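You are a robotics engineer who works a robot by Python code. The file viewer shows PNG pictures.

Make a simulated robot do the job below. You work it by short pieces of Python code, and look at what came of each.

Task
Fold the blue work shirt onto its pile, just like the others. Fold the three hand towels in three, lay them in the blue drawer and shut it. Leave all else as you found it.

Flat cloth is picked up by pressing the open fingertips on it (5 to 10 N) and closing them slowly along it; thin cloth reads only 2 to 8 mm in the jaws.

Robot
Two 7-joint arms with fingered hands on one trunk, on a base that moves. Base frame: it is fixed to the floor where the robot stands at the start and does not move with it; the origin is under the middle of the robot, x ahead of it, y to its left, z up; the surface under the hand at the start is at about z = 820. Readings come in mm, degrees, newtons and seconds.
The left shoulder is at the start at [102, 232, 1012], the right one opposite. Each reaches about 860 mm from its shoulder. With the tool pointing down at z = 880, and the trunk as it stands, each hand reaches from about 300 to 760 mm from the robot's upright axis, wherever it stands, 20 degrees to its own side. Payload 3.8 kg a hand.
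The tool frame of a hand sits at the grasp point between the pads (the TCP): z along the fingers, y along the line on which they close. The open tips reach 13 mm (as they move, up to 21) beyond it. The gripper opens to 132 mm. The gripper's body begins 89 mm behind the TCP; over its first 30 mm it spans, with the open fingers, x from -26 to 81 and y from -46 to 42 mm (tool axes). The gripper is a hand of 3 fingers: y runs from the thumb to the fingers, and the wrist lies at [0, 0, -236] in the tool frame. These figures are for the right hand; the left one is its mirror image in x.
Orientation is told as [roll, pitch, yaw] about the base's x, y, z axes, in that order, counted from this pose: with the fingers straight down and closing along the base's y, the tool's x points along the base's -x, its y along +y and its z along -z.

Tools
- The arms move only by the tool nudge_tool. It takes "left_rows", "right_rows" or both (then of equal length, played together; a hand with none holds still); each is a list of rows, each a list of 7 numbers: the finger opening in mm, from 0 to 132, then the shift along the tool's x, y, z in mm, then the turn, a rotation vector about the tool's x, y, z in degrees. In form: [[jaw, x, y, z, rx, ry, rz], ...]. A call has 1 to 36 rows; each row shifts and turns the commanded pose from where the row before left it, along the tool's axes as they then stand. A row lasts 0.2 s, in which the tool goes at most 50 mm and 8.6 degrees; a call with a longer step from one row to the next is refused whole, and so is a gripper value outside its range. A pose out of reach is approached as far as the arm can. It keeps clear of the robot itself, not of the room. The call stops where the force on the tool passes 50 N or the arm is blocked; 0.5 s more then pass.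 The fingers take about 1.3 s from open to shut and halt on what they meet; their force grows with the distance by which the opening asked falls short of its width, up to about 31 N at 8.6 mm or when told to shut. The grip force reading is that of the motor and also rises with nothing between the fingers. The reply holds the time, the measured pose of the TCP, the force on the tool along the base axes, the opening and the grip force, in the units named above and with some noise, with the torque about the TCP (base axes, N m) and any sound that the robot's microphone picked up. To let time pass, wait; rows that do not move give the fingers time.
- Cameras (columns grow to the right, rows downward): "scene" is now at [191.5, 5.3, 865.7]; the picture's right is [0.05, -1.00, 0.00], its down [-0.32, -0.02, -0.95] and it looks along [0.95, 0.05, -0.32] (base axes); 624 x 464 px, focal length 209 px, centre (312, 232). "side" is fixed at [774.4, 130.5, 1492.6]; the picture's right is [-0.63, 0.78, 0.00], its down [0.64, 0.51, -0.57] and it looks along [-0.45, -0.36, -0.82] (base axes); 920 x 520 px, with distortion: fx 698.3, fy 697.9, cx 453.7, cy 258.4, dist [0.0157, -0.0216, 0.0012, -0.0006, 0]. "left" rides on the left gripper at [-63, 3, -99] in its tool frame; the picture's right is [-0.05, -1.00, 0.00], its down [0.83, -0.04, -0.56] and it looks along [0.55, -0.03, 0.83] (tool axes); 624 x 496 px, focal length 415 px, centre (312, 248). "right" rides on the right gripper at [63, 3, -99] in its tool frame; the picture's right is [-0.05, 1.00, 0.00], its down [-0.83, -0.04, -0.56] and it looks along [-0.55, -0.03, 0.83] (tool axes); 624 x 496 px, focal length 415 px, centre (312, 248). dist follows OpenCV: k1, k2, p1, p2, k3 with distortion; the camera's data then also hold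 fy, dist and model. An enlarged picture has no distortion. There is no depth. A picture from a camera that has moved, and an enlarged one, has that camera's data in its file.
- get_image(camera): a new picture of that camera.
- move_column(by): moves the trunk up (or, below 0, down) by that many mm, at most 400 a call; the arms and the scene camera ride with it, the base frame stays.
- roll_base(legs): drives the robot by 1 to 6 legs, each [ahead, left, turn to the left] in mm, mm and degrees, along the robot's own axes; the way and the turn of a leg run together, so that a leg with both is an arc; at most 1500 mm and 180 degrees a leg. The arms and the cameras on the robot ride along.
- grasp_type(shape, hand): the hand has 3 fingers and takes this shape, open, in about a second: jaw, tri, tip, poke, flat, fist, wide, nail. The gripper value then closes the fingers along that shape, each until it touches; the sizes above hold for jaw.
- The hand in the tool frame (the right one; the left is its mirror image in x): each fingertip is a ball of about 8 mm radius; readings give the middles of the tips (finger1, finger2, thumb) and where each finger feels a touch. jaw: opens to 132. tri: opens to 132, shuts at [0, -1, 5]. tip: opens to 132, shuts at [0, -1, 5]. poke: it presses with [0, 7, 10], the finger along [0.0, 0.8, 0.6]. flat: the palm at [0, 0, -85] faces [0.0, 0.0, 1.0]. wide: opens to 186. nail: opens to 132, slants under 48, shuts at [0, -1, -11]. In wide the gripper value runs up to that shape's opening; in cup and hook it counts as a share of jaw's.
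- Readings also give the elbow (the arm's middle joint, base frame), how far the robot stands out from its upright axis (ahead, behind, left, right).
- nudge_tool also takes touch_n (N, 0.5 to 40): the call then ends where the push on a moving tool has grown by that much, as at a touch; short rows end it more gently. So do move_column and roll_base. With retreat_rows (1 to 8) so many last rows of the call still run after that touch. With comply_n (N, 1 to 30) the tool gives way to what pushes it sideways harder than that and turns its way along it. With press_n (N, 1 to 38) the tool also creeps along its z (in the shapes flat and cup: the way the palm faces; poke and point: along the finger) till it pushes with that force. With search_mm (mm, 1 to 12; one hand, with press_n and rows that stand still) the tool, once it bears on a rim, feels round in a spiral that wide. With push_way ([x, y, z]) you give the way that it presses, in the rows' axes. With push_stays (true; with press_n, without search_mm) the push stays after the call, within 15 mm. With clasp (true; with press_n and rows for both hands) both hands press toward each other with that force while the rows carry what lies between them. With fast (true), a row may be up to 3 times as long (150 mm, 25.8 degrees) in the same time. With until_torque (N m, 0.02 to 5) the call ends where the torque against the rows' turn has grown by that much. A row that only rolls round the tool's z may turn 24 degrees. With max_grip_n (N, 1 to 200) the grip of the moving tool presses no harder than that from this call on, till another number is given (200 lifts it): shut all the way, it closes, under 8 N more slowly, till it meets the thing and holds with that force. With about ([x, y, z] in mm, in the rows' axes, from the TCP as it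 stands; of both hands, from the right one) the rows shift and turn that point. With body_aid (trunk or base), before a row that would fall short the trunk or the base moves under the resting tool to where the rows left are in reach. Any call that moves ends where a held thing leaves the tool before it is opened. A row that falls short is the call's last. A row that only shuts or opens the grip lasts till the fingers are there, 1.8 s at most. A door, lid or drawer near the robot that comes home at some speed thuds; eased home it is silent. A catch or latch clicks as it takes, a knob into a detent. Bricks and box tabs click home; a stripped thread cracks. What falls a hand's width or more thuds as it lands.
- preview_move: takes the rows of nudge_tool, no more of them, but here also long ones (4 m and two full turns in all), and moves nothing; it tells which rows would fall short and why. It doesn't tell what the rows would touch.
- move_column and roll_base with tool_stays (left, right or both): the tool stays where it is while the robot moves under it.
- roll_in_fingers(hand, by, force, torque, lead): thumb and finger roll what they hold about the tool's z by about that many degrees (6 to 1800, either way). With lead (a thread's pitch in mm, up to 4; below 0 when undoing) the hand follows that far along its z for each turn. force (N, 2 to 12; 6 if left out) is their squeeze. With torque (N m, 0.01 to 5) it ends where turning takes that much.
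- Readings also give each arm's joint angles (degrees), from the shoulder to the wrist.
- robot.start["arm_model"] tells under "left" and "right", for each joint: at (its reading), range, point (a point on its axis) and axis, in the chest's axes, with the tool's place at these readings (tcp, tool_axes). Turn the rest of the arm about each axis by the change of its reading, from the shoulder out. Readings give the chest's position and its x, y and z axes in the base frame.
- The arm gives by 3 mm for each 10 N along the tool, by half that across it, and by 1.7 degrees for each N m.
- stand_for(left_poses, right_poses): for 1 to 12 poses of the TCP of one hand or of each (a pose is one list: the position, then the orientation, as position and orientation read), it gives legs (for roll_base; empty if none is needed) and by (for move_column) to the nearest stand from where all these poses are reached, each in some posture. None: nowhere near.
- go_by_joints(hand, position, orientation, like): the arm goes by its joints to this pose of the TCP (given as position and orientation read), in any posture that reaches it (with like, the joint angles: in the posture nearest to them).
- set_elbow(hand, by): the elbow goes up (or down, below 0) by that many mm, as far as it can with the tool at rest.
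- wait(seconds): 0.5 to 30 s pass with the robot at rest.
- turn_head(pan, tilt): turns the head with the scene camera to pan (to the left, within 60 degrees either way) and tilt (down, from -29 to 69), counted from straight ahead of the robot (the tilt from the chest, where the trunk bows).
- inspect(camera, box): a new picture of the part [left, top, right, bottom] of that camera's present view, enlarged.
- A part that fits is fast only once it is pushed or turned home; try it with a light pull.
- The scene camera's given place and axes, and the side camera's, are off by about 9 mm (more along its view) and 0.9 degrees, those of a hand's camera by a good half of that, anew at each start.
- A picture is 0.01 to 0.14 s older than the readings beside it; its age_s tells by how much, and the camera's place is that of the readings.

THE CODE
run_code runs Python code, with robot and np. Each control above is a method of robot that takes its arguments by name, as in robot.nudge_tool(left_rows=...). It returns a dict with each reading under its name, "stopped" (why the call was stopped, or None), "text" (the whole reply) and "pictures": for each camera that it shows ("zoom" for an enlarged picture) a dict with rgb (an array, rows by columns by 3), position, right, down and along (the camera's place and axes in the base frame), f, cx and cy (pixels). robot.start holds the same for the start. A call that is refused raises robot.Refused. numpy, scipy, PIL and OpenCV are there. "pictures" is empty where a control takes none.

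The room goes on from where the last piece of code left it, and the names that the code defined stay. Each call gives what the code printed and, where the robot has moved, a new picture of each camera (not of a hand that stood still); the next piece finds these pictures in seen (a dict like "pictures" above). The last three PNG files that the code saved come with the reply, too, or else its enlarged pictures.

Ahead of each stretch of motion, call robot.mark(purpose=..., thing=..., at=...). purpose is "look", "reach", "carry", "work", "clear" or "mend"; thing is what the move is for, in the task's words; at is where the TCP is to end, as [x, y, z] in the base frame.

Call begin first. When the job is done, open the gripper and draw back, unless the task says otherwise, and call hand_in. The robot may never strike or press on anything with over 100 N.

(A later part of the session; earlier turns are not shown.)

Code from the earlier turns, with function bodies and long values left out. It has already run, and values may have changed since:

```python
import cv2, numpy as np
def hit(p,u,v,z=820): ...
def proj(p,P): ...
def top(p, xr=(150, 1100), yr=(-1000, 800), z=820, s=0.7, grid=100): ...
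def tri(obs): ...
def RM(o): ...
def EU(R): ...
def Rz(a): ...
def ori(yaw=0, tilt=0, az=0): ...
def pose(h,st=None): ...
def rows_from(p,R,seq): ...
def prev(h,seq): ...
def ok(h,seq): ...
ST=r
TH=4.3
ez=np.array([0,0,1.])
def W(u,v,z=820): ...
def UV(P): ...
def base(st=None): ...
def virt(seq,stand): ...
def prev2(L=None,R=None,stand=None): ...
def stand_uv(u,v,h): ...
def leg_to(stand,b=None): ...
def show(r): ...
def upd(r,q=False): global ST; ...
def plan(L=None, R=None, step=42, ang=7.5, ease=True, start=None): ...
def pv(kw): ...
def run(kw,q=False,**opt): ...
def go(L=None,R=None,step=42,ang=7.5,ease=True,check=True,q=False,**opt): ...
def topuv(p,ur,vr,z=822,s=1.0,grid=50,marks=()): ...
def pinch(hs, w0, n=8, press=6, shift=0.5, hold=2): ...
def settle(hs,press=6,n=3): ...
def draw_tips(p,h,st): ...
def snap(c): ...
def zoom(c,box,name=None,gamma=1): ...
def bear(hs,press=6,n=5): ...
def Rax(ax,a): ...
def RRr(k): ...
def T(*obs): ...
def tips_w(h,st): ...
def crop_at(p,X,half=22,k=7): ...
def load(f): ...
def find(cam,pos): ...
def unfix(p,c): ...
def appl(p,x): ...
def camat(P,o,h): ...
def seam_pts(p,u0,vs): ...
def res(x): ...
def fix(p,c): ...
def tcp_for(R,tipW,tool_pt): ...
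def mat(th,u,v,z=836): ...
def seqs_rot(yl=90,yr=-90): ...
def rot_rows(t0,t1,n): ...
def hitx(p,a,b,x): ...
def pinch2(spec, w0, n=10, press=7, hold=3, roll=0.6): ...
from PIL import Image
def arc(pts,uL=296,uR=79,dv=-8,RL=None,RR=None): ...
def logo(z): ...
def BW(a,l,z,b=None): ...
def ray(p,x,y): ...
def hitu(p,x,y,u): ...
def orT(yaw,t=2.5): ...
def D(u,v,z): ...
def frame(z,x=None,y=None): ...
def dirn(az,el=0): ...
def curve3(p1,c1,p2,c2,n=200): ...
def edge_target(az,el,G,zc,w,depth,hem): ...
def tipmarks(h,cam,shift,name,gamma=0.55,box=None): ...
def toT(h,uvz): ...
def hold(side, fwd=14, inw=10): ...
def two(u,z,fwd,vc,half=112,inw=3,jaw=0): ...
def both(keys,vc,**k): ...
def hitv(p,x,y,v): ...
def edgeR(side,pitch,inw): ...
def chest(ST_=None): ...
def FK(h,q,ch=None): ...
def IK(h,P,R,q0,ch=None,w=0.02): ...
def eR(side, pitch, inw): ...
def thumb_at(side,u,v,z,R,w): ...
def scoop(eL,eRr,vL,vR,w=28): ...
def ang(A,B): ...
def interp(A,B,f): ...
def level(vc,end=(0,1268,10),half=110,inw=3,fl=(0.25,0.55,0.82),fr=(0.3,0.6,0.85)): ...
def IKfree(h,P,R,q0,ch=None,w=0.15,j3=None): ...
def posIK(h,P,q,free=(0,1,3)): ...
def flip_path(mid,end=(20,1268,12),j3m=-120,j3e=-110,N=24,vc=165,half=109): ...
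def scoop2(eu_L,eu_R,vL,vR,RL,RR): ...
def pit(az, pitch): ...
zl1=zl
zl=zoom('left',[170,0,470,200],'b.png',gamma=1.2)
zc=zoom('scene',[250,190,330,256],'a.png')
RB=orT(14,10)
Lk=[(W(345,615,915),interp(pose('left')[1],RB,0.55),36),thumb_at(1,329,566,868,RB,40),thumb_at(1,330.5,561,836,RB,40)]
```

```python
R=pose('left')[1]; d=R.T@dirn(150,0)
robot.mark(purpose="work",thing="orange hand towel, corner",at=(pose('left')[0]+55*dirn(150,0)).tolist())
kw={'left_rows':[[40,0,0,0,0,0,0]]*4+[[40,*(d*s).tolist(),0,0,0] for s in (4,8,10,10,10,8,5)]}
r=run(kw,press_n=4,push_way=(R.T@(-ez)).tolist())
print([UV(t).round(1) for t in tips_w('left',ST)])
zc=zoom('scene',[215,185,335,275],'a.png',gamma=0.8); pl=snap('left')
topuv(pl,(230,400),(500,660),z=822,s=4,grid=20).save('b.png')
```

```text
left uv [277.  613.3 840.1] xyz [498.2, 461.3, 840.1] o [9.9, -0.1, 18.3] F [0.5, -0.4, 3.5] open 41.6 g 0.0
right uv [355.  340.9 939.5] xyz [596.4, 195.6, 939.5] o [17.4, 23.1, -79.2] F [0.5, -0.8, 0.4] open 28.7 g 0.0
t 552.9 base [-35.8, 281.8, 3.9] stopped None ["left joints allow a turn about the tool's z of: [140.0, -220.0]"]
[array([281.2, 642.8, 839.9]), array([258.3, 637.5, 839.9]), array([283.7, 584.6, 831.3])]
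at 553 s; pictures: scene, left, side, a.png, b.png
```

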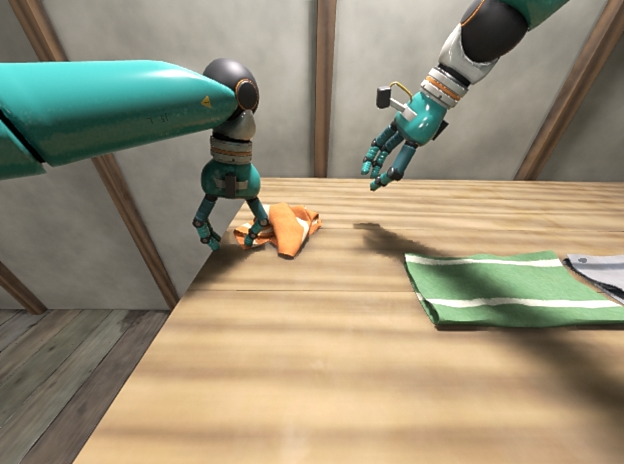

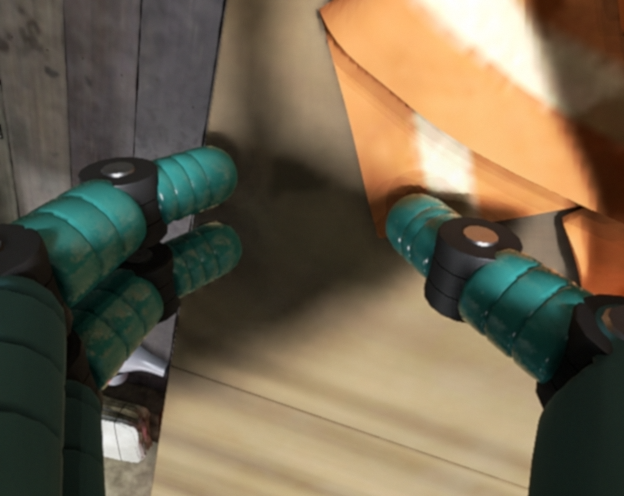

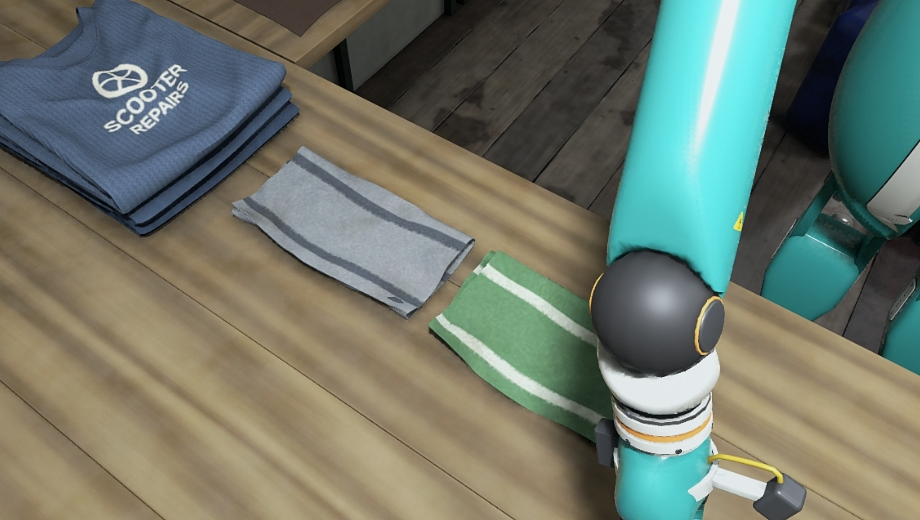

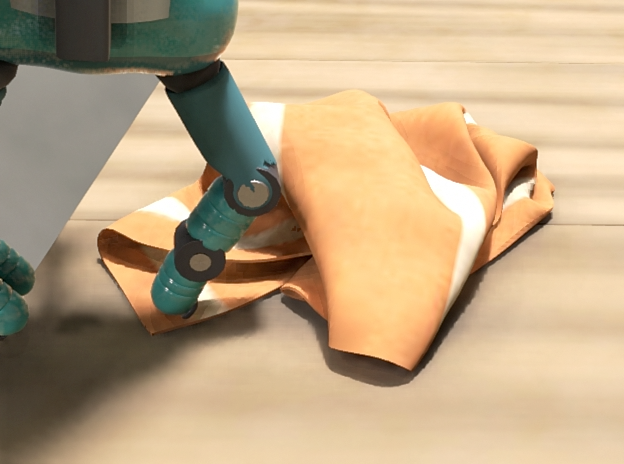

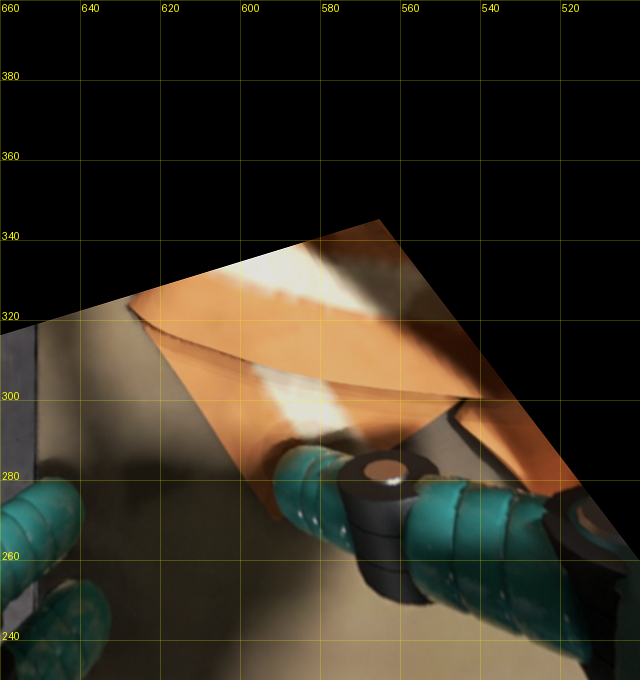

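```python
RB=orT(33,5)
Lk=[thumb_at(1,288,586,858,orT(18,9),41),thumb_at(1,318,587,878,orT(29,6),42),thumb_at(1,330,586,868,RB,42)]
robot.mark(purpose="reach",thing="orange hand towel, hem",at=thumb_at(1,330,586,833,RB,42)[0].tolist())
r=go(L=Lk,step=20)
print([UV(t).round(1) for t in tips_w('left',ST)])
zc=zoom('scene',[215,185,335,275],'a.png',gamma=0.8)
p=tipmarks('left','left',-36*ez,'b.png',gamma=0.8)
```

```text
left uv [314.2 610.9 872.7] xyz [535.5, 461.7, 872.7] o [5.1, 0.0, 37.5] F [0.3, 0.0, 0.1] open 40.5 g 0.0
right uv [355.2 340.9 939.7] xyz [596.6, 195.6, 939.7] o [17.4, 23.1, -79.2] F [0.5, -0.5, 0.3] open 28.7 g 0.0
t 554.3 base [-35.8, 281.8, 3.9] stopped None ["left joints allow a turn about the tool's z of: [150.0, -210.0]"]
[array([307.6, 642.6, 870.3]), array([287.6, 628.8, 869.7]), array([330.6, 586.6, 864.4])]
at 554 s; pictures: scene, left, side, a.png, x.png, b.png
```

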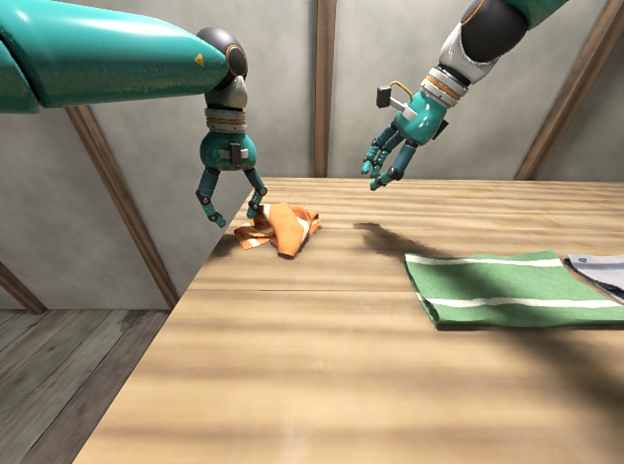

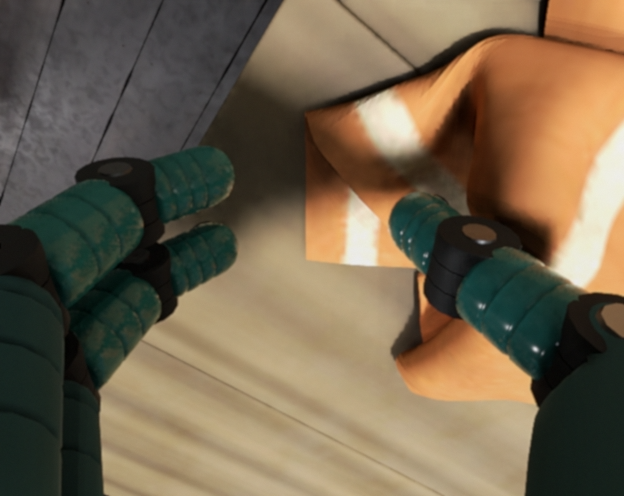

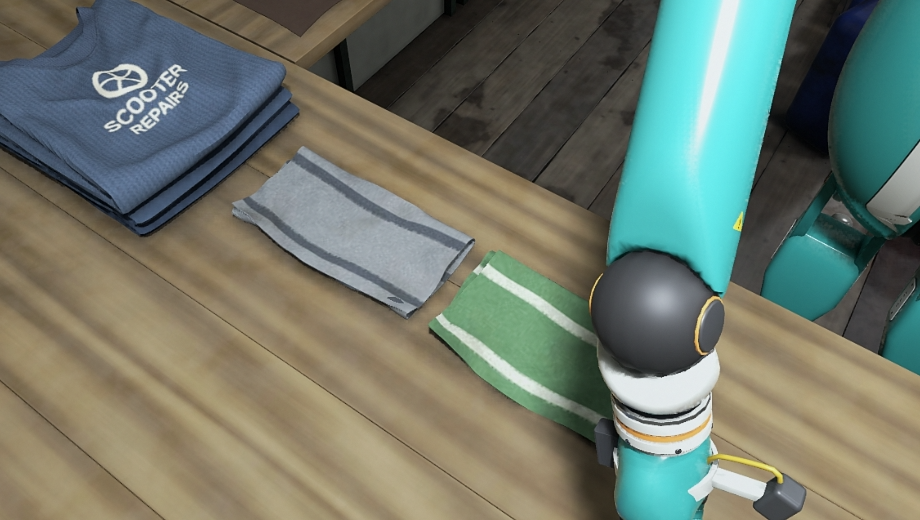

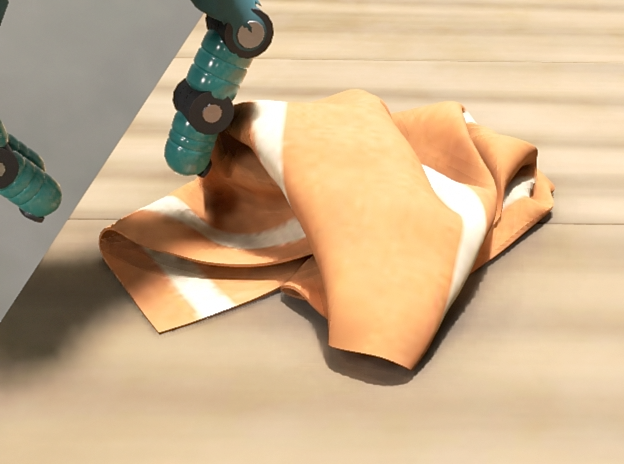

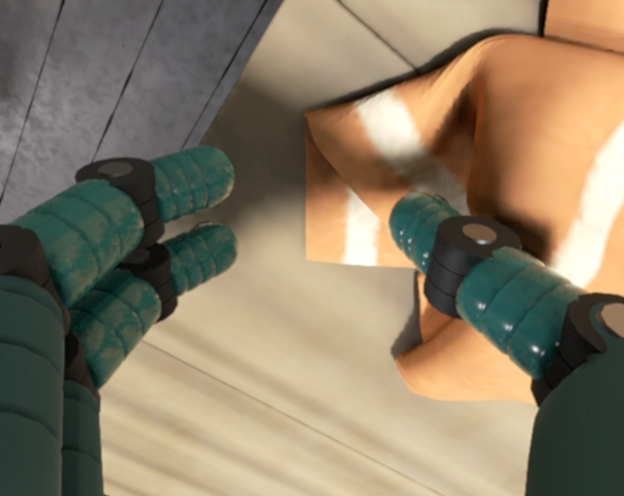

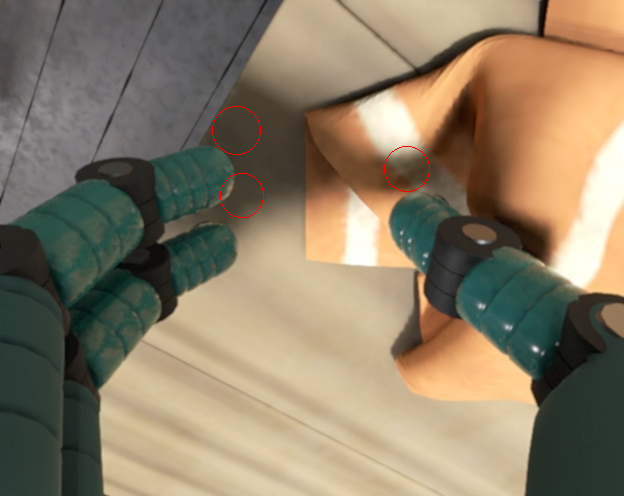

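```python
RB=orT(33,3)
r=go(L=[thumb_at(1,333,582,838,RB,38)],step=14,q=True)
robot.mark(purpose="work",thing="orange hand towel, hem",at=thumb_at(1,333,582,832,RB,38)[0].tolist())
r=upd(robot.nudge_tool(left_rows=[[38,0,0,0,0,0,0]]*5,press_n=7,max_grip_n=16))
print([UV(t).round(1) for t in tips_w('left',ST)],ST.get('left_touch'))
```

```text
left uv [317.8 605.1 836.4] xyz [539.5, 456.2, 836.4] o [2.6, -0.2, 37.0] F [0.7, 0.0, 6.5] open 38.1 g 0.0
right uv [354.  341.8 938.8] xyz [595.4, 196.4, 938.8] o [17.3, 23.1, -79.2] F [-0.4, 0.2, 0.2] open 28.7 g 0.1
t 556.7 base [-35.8, 281.8, 3.9] stopped None ["left joints allow a turn about the tool's z of: [150.0, -210.0]"]
[array([313.7, 634.8, 832.8]), array([292.4, 622. , 833. ]), array([332.5, 583.1, 831. ])] [None, None, [4.5, -21.6, 14.4]]
at 557 s; pictures: scene, left, side
```

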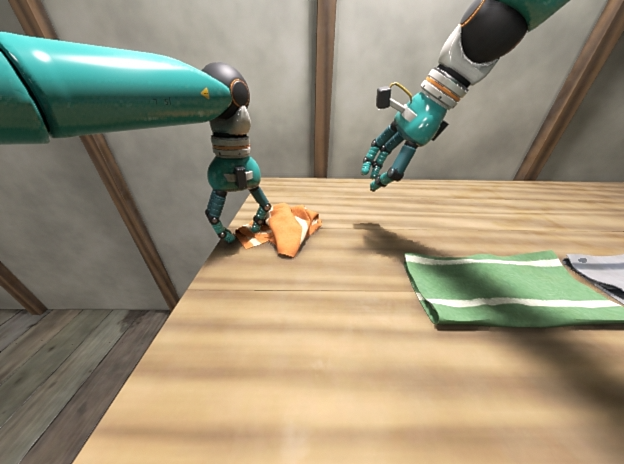

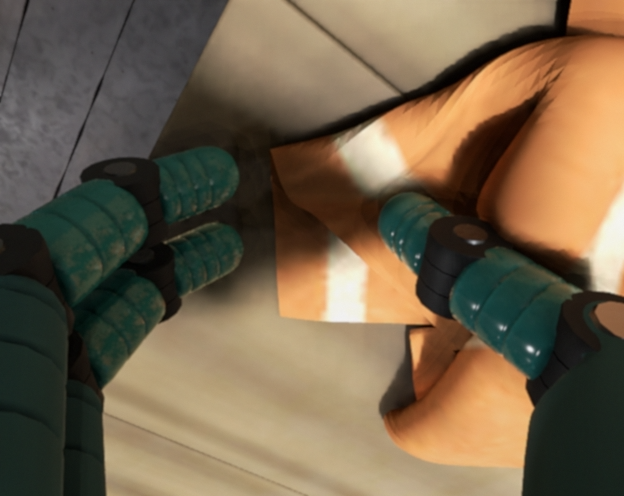

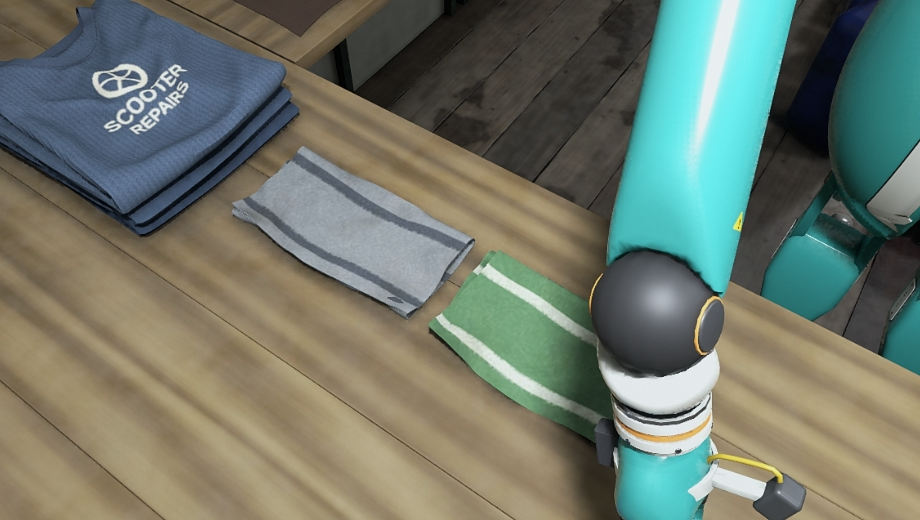

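```python
rows=[[38,0,0,1,2,0,0],[36,0,0,1,2,0,0]]+[[float(j),0,0,0,(-0.5 if k>=3 else 0),0,0] for k,j in enumerate(np.linspace(36,0,10)[1:])]+[[0]*7]*4
r=run({'left_rows':rows},press_n=7)
print(ST['left_fingertips'],[UV(t).round(1) for t in tips_w('left',ST)])
zc=zoom('scene',[215,185,335,275],'a.png',gamma=0.8)
```

```text
left uv [317.  605.3 832. ] xyz [538.7, 456.4, 832.0] o [2.0, -0.4, 37.2] F [0.4, 0.8, 6.2] open 9.4 g 16.1
right uv [354.3 341.5 940.2] xyz [595.7, 196.1, 940.2] o [17.4, 23.1, -79.2] F [-0.1, 0.1, 0.1] open 28.7 g 0.1
t 561.3 base [-35.8, 281.8, 3.9] stopped None ["left joints allow a turn about the tool's z of: [150.0, -210.0]"]
[[-12.8, 8.8, 3.2], [11.5, 8.5, 3.0], [-0.3, -6.7, 1.4]] [array([322.9, 619.8, 829.2]), array([302.7, 606.3, 829.2]), array([320.9, 599.9, 830.4])]
at 561 s; pictures: scene, left, side, a.png
```

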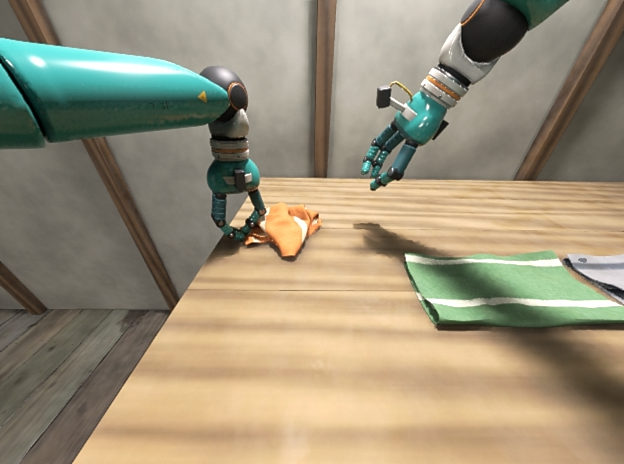

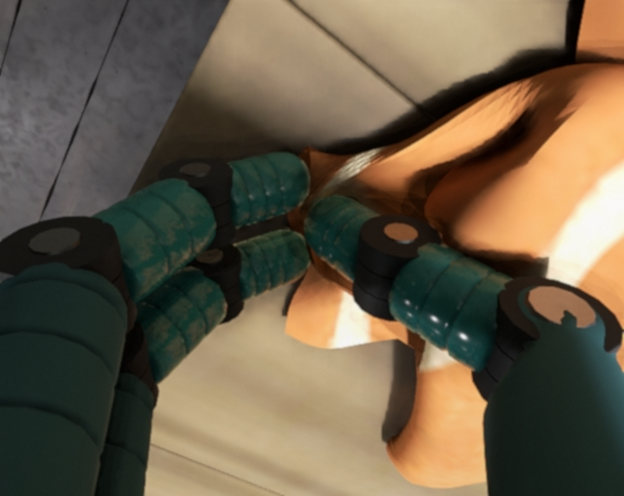

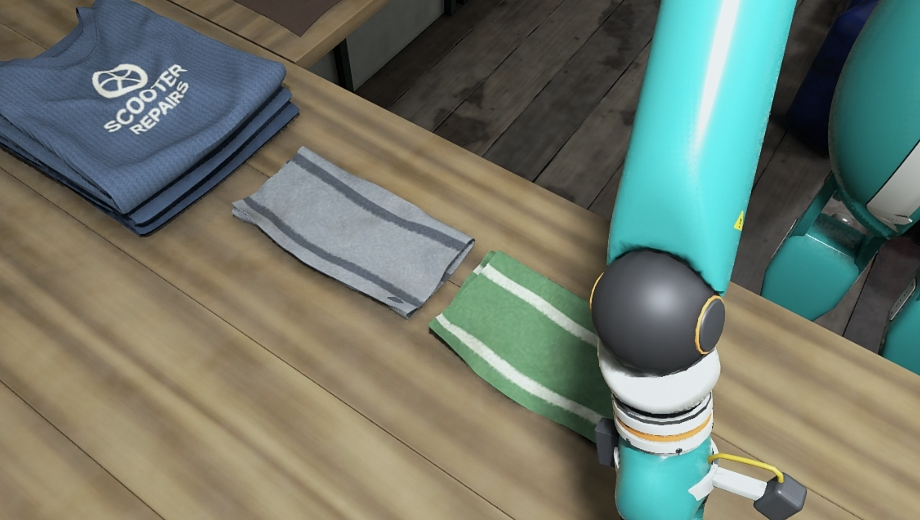

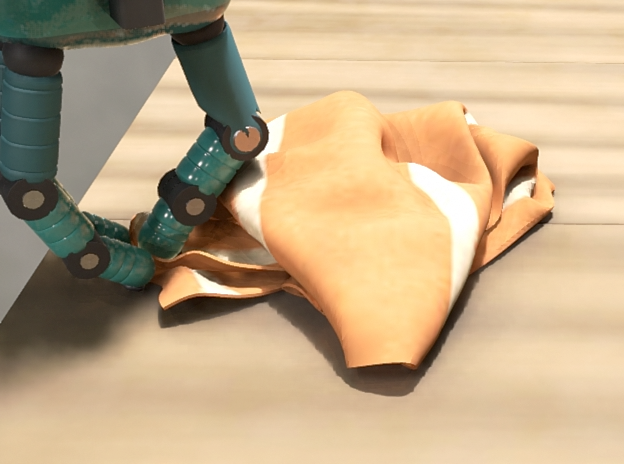

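```python
Pl,Rl0=pose('left'); Pr,Rr0=pose('right')
RlE=ori(TH+35,18,TH-15); RrE=frame(dirn(52,-18),x=ez)
Lk=[(W(316,602,880),Rl0,0),(W(308,570,1020),interp(Rl0,RlE,0.3),0),(W(295,530,1180),interp(Rl0,RlE,0.7),0),(W(288,512,1275),RlE,0)]
Rk=[(W(345,338,955),interp(Rr0,RrE,0.1),28),(W(290,335,1010),interp(Rr0,RrE,0.45),27),(W(215,345,1075),interp(Rr0,RrE,0.85),26),(W(190,355,1100),RrE,26)]
kw=plan(Lk,Rk,step=34); print(len(kw['left_rows']),pv(kw))
```

```text
14 every row is in reach
at 561 s; pictures: scene, side
```

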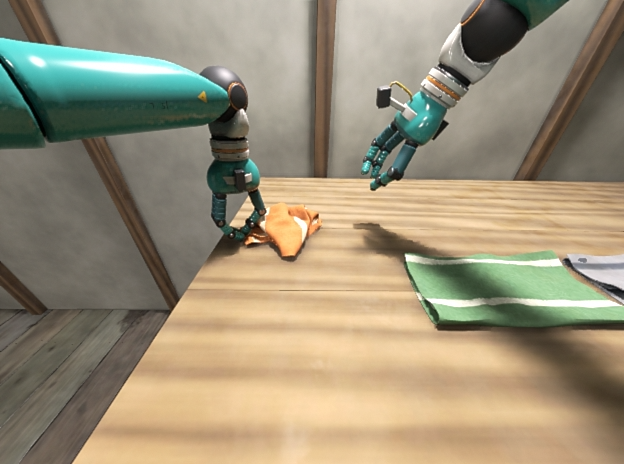

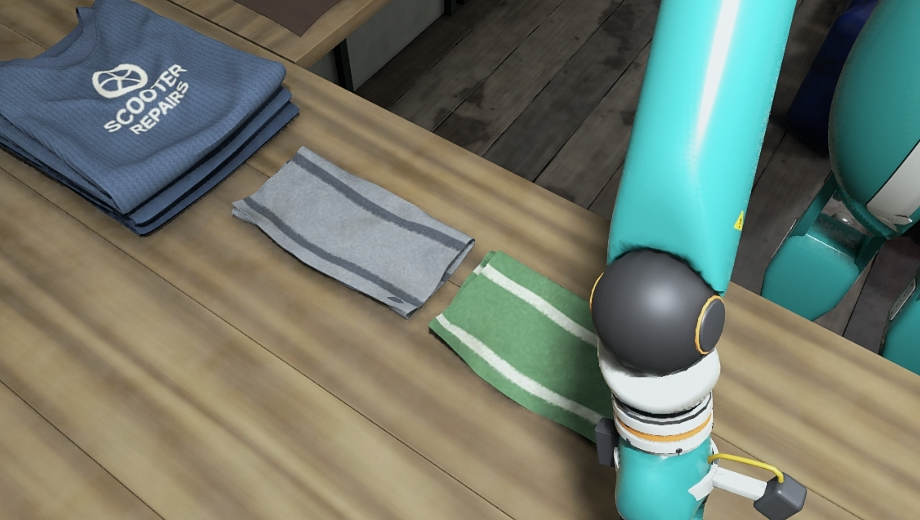

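```python
robot.mark(purpose="carry",thing="orange hand towel",at=Lk[-1][0].tolist())
r=run(kw)
r=upd(robot.turn_head(pan=0,tilt=6),q=True)
print(ST['left_fingertips'],ST['right_joint angles'],ST['left_joint angles'])
```

```text
left uv [ 290.6  514.2 1273. ] xyz [519.2, 363.5, 1273.0] o [-13.9, -11.3, 40.3] F [-0.1, -0.2, -0.1] open 3.5 g 15.8
right uv [ 189.5  354.  1099.6] xyz [430.4, 196.2, 1099.6] o [-0.5, 71.8, -124.0] F [-0.4, 0.4, 0.4] open 27.2 g 0.1
t 564.6 base [-35.8, 281.8, 3.9] stopped None ["left joints allow a turn about the tool's z of: [160.0, -170.0]", "right joints allow a turn about the tool's z of: [110.0, -360.0]"]
[[-12.0, 7.0, 3.8], [12.2, 6.9, 3.9], [0.1, -6.2, 2.1]] [76.2, 88.9, -74.9, 131.7, 31.5, -8.3, 151.5] [118.5, 34.5, -60.3, 55.2, -89.3, 103.9, -6.1]
at 566 s; pictures: scene, right, left, side
```

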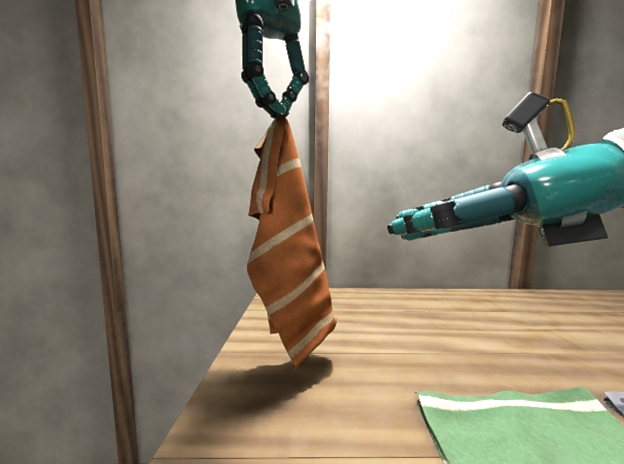

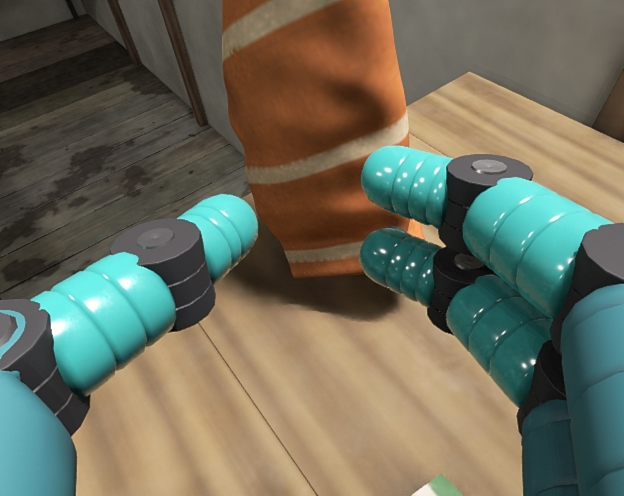

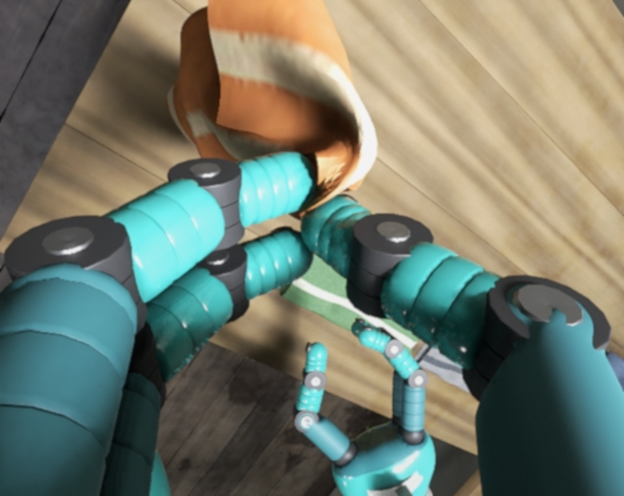

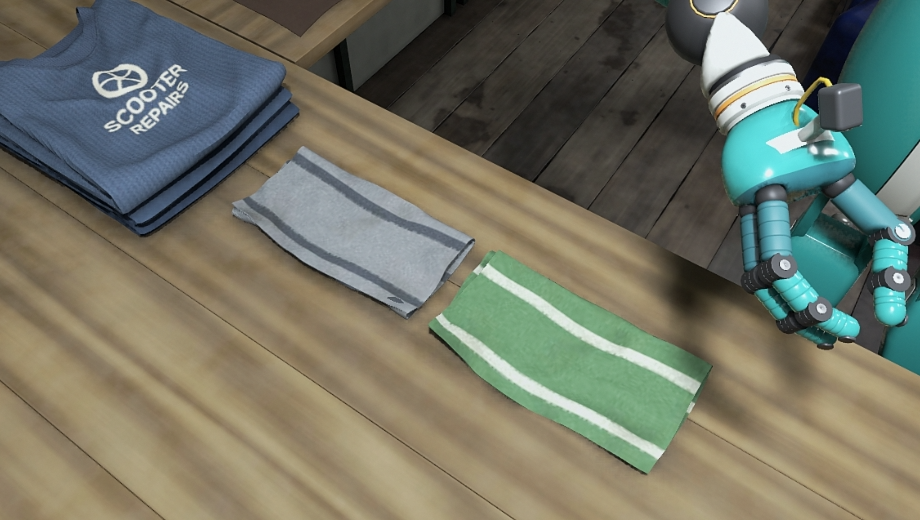

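```python
zc=zoom('scene',[215,100,345,240],'a.png',gamma=0.55)
zc2=zoom('scene',[230,165,310,235],'b.png',gamma=0.55)
zl=zoom('left',[150,0,410,240],'c.png',gamma=0.8)
```

```text
at 569 s; pictures: a.png, b.png, c.png
```

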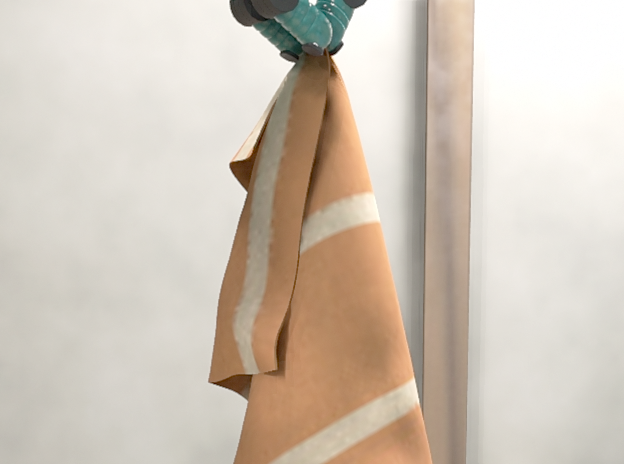

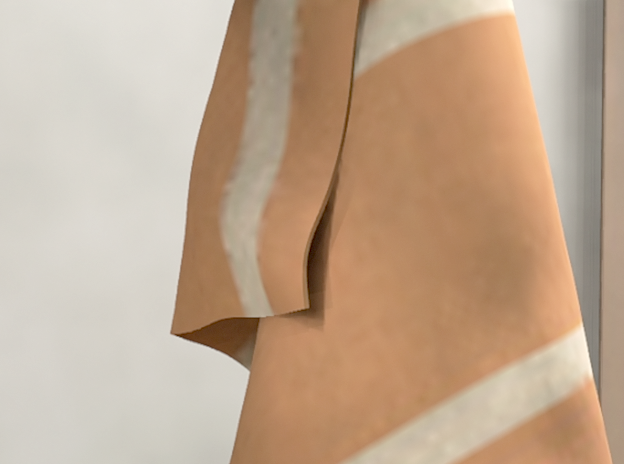

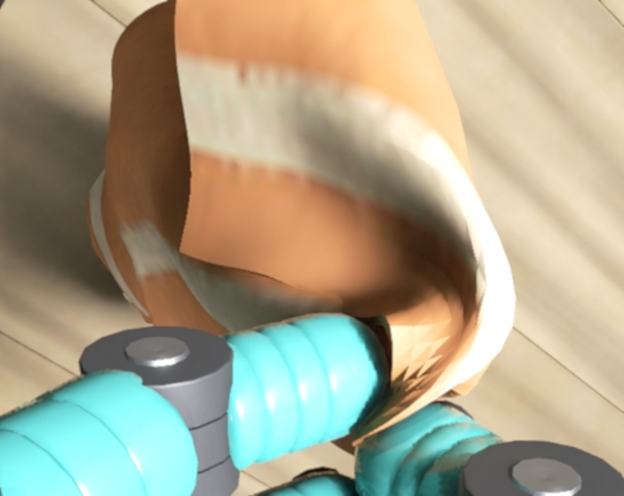

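```python
for u in (230,250,270): print(u,hitu(zc2,308,309,u).round(),hitu(zc2,172,333,u).round(),hitu(zc2,345,140,u).round())
pr=snap('right'); pc=snap('scene'); print(UV(pr['position']).round())
Image.fromarray(np.hstack([pr['rgb'][:464],pc['rgb']])).save('a.png')
print('stripe3 left end',T((pr,224,50),(pc,249,258)),'s4',T((pr,245,175),(pc,267,313)),'corner',T((pr,293,276),(pc,296,366)))
print('grip',proj(zc,pose('left')[0]))
```

```text
230 [ 230.  523. 1114.] [ 230.  552. 1109.] [ 230.  514. 1148.]
250 [ 250.  527. 1114.] [ 250.  558. 1109.] [ 250.  518. 1150.]
270 [ 270.  531. 1113.] [ 270.  563. 1108.] [ 270.  521. 1152.]
[ 152.  298. 1178.]
stripe3 left end (array([ 279.1,  569.5, 1038.3]), array([0.7, 0.7])) s4 (array([258.8, 539.2, 953.4]), array([1.1, 1.1])) corner (array([262.7, 494.7, 856.2]), array([0.1, 0.1]))
grip [309.24820078  31.95186557 329.22561486]
at 569 s; pictures: a.png
```

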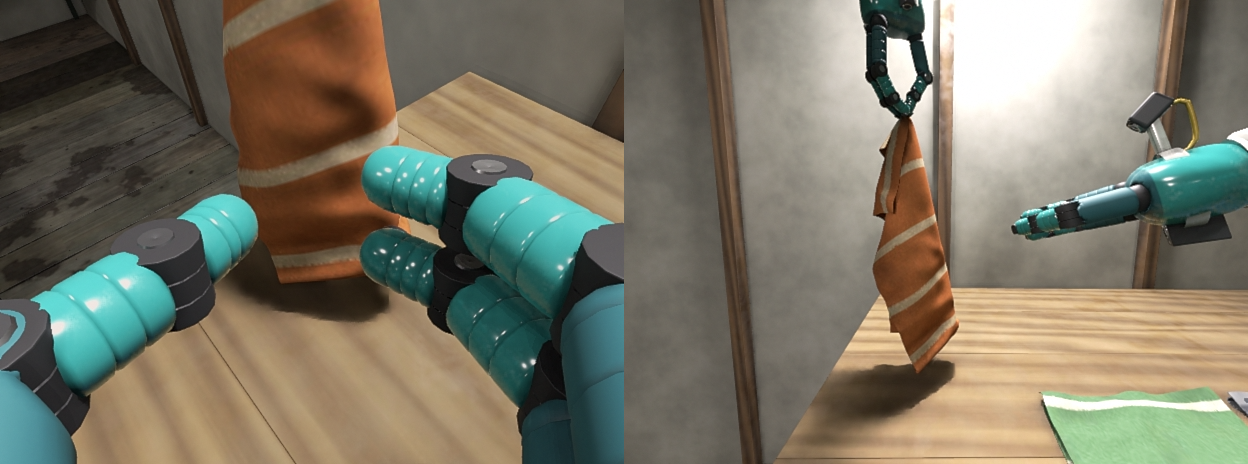

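```python
RrE=frame(dirn(66,-14),x=ez)
robot.mark(purpose="reach",thing="orange hand towel, hem corner",at=W(248,535,1135).tolist())
r=go(R=[(W(208,445,1150),RrE,24)],step=30)
robot.wait(seconds=1.5)
zc=zoom('scene',[225,150,335,250],'a.png',gamma=0.55)
zr=zoom('right',[170,0,470,240],'b.png',gamma=0.6)
```

```text
left uv [ 290.6  513.8 1272.6] xyz [519.3, 363.1, 1272.6] o [-13.8, -11.3, 40.3] F [0.3, 0.0, 0.4] open 3.5 g 15.9
right uv [ 208.6  447.6 1149. ] xyz [442.5, 291.0, 1149.0] o [-0.2, 76.2, -110.0] F [-0.3, -0.7, -0.4] open 23.7 g 0.0
t 569.8 base [-35.8, 281.8, 3.9] stopped None ["right joints allow a turn about the tool's z of: [60.0, -360.0]"]
at 571 s; pictures: scene, right, side, a.png, b.png
```

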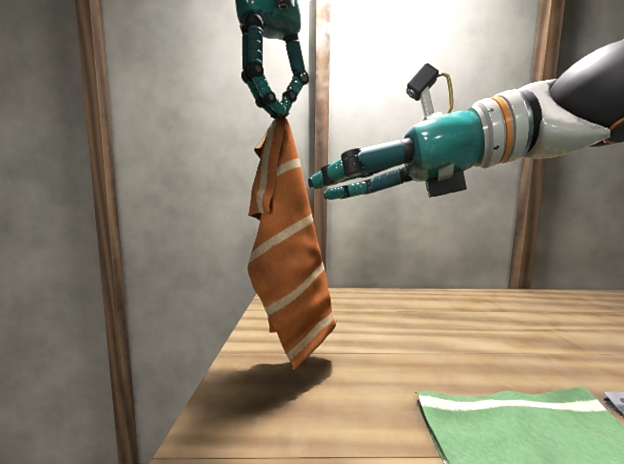

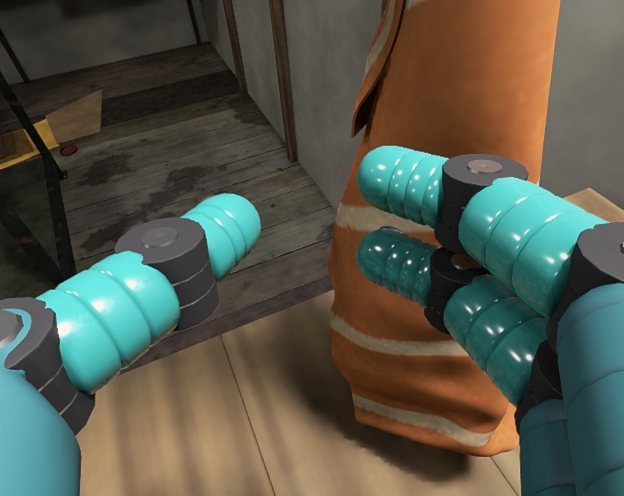

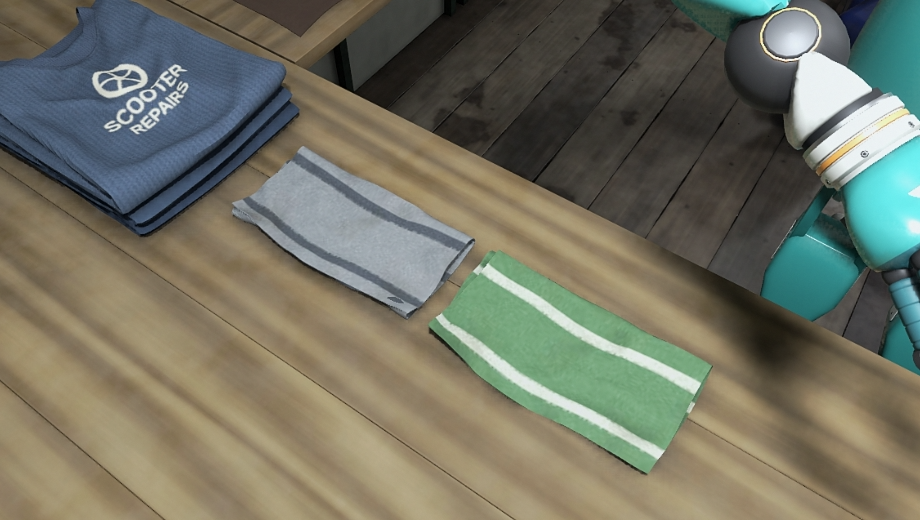

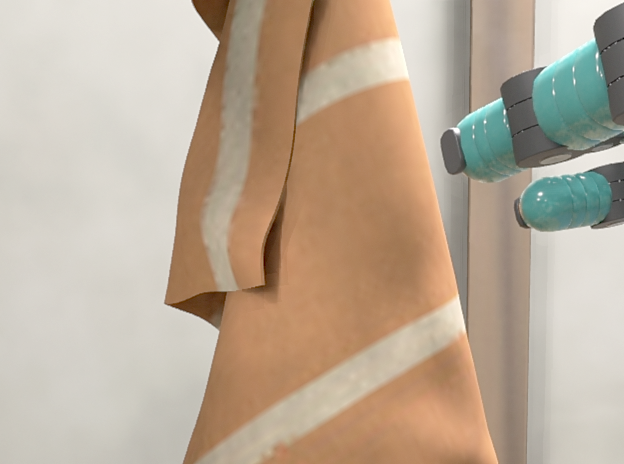

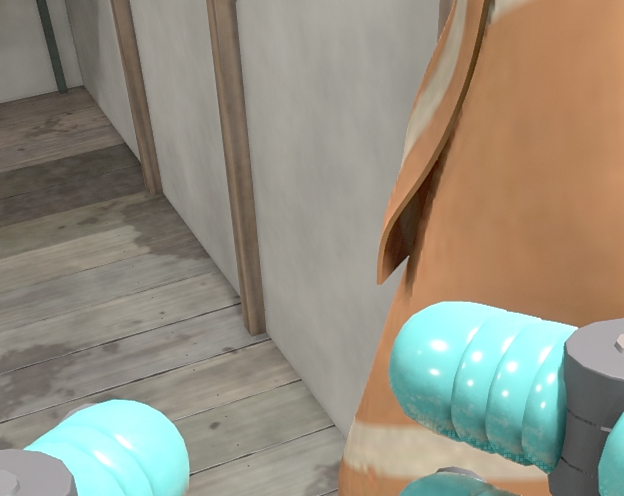

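```python
print('corner',T((zc,263,286),(zr,380,285)))
print('hem',curve3(zr,[(383,240),(400,207),(430,165),(455,115),(475,60),(487,10)],zc,[(263,286),(264,250),(280,205),(293,165),(298,110),(305,60),(315,0)]))
print('long',curve3(zr,[(395,270),(408,257)],zc,[(263,286),(235,291),(200,293),(165,303)]))
print('stripe2 at hem',T((zc,300,120),(zr,492,22)))
zr2=zoom('right',[300,0,600,240],'b.png',gamma=0.6)
pr=snap('right'); pc=snap('scene')
print('s3',curve3(pr,[(337,215),(350,216)],zc,[(195,464),(300,395),(400,345),(462,315)]))
```

```text
corner (array([ 266.8,  529.8, 1112.6]), array([1., 1.]))
hem [[ 267.9  530.1 1122.6    0. ]
 [ 271.2  528.7 1130.2    0.1]
 [ 276.4  525.9 1139.6    0. ]
 [ 279.5  522.7 1150.2    0.1]
 [ 281.7  520.8 1160.6    0.1]
 [ 282.6  519.8 1169.4    0. ]]
long [[ 272.   531.4 1113.2    0.1]
 [ 277.7  535.2 1112.8    0. ]]
stripe2 at hem (array([ 282.3,  518.2, 1168.8]), array([0.9, 0.9]))
s3 [[ 251.3  516.1 1078.8    0. ]
 [ 255.2  509.5 1081.8    0. ]]
at 571 s; pictures: b.png
```

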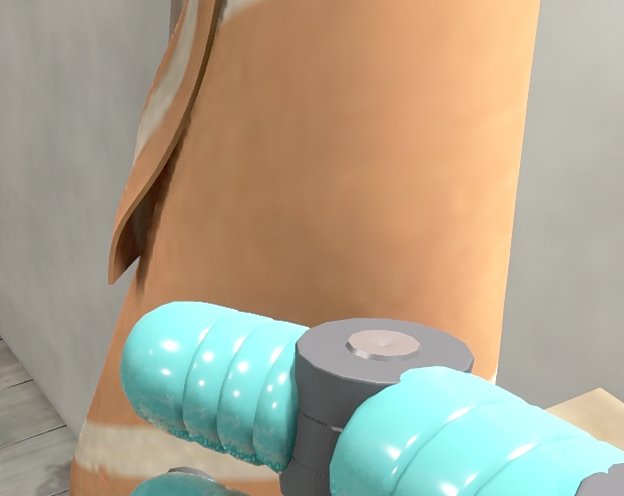

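```python
pr=snap('right'); pc=snap('scene')
zc=zoom('scene',[245,285,355,380],'a.png',gamma=0.6); zr=zoom('right',[310,300,560,480],'b.png',gamma=0.7)
print(ST['right_joint angles'],ST['left_joint angles'],ST['left_fingertips'])
Pl,Rl0=pose('left'); Pr,Rr0=pose('right')
for (u,z,lean) in [(200,1435,30),(200,1435,38),(220,1420,35),(180,1450,36)]:
    RlE=ori(TH-10,lean,TH-20); RrE=frame(dirn(60,28),x=ez)
    Lk=[(W((290+u)/2,517,(1273+z)/2),interp(Rl0,RlE,0.5),0),(W(u,520,z),RlE,0)]
    Rk=[(W(150,400,1080),interp(Rr0,RrE,0.5),24),(W(u-65,420,z-455),RrE,24)]
    print(u,z,lean,pv(plan(Lk,Rk,step=26))[:260])
```

```text
[99.6, 75.1, -92.8, 119.5, 40.0, 4.6, 148.2] [118.5, 34.4, -60.3, 55.2, -89.3, 103.9, -6.1] [[-12.0, 7.0, 3.8], [12.2, 6.9, 3.9], [0.1, -6.2, 2.1]]
200 1435 30 every row is in reach
200 1435 38 every row is in reach
220 1420 35 every row is in reach
180 1450 36 every row is in reach
at 571 s; pictures: scene, side, a.png, b.png
```

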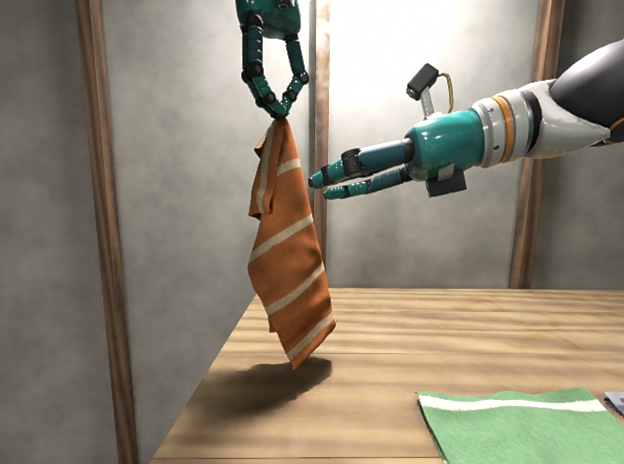

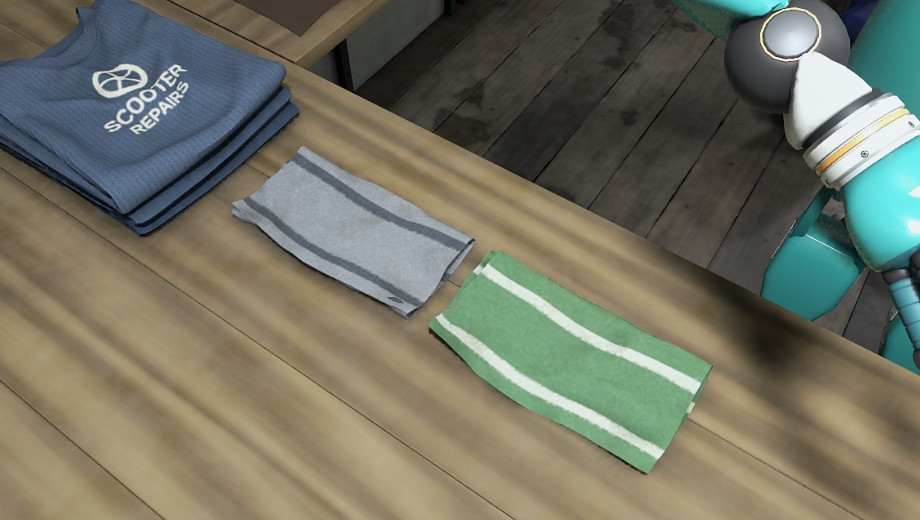

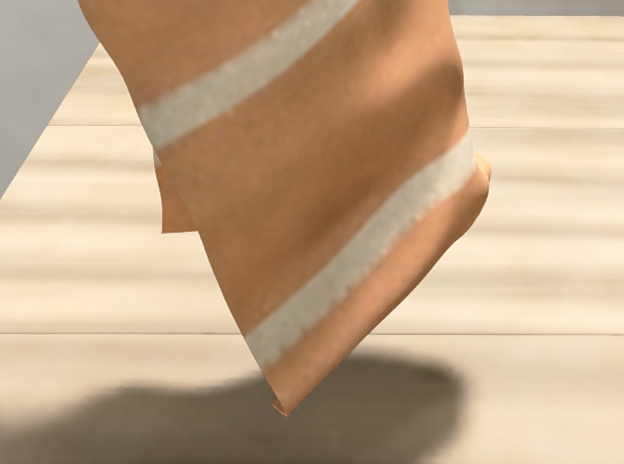

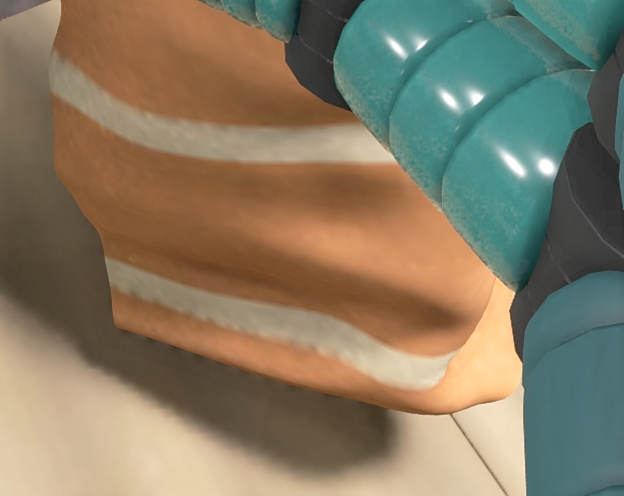

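```python
print('corner',T((zc,285,415),(zr,116,326)))
print('s5 left',T((zc,255,352),(zr,108,275)),'s4 left',T((zc,148,128),(zr,52,72)))
print('hem',curve3(zr,[(160,341),(220,360),(300,383),(380,404)],zc,[(285,415),(340,365),(400,305),(440,258),(470,228),(489,190)]))
print('stripe',curve3(zr,[(160,292),(220,310),(300,330),(360,352)],zc,[(255,352),(310,308),(370,250),(420,195),(470,155)]))
```

```text
corner (array([255.6, 493.8, 853.6]), array([3.3, 3.3]))
s5 left (array([257.1, 503.3, 875.4]), array([3.4, 3.4])) s4 left (array([254.1, 536.3, 956.4]), array([2.6, 2.6]))
hem [[261.6 473.9 872.8   0. ]
 [274.3 459.  878.9   0.1]
 [288.9 440.2 890.6   0. ]
 [300.5 423.  907.    0.2]]
stripe [[264.3 480.9 894.7   0. ]
 [275.8 465.7 902.6   0. ]
 [290.2 447.8 913.4   0. ]
 [300.  434.6 917.8   0.1]]
at 571 s; pictures: none, as the robot has not moved
```

```python
RlE=ori(TH-10,33,TH-20); RrE=frame(dirn(62,20),x=ez)
Lk=[(W(258,517,1360),interp(Rl0,RlE,0.5),0),(W(200,520,1450),RlE,0)]
Rk=[(W(150,400,1095),interp(Rr0,RrE,0.5),24),(W(120,410,1035),RrE,24)]
robot.mark(purpose="reach",thing="orange hand towel, lowest corner",at=W(185,505,1055).tolist())
r=go(Lk,Rk,step=17,ang=4)
robot.wait(seconds=2)
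print(ST['right_joint angles'],ST['left_fingertips'])
```

```text
left uv [ 202.4  520.  1449.6] xyz [430.8, 362.7, 1449.6] o [-6.9, -32.4, -3.3] F [-0.5, 0.5, -0.2] open 2.2 g 15.8
right uv [ 119.6  408.3 1036.2] xyz [356.7, 245.1, 1036.2] o [179.8, 70.2, 66.0] F [-0.6, 0.1, 0.3] open 24.9 g 0.1
t 574.8 base [-35.8, 281.8, 3.9] stopped None ["left joints allow a turn about the tool's z of: [120.0, -220.0]", "right joints allow a turn about the tool's z of: [90.0, -360.0]"]
[18.7, 53.3, -40.5, 120.6, 24.1, 22.7, 113.5] [[-12.0, 7.0, 3.8], [11.3, -0.3, 1.9], [0.4, -3.6, 0.9]]
at 577 s; pictures: scene, right, left, side
```

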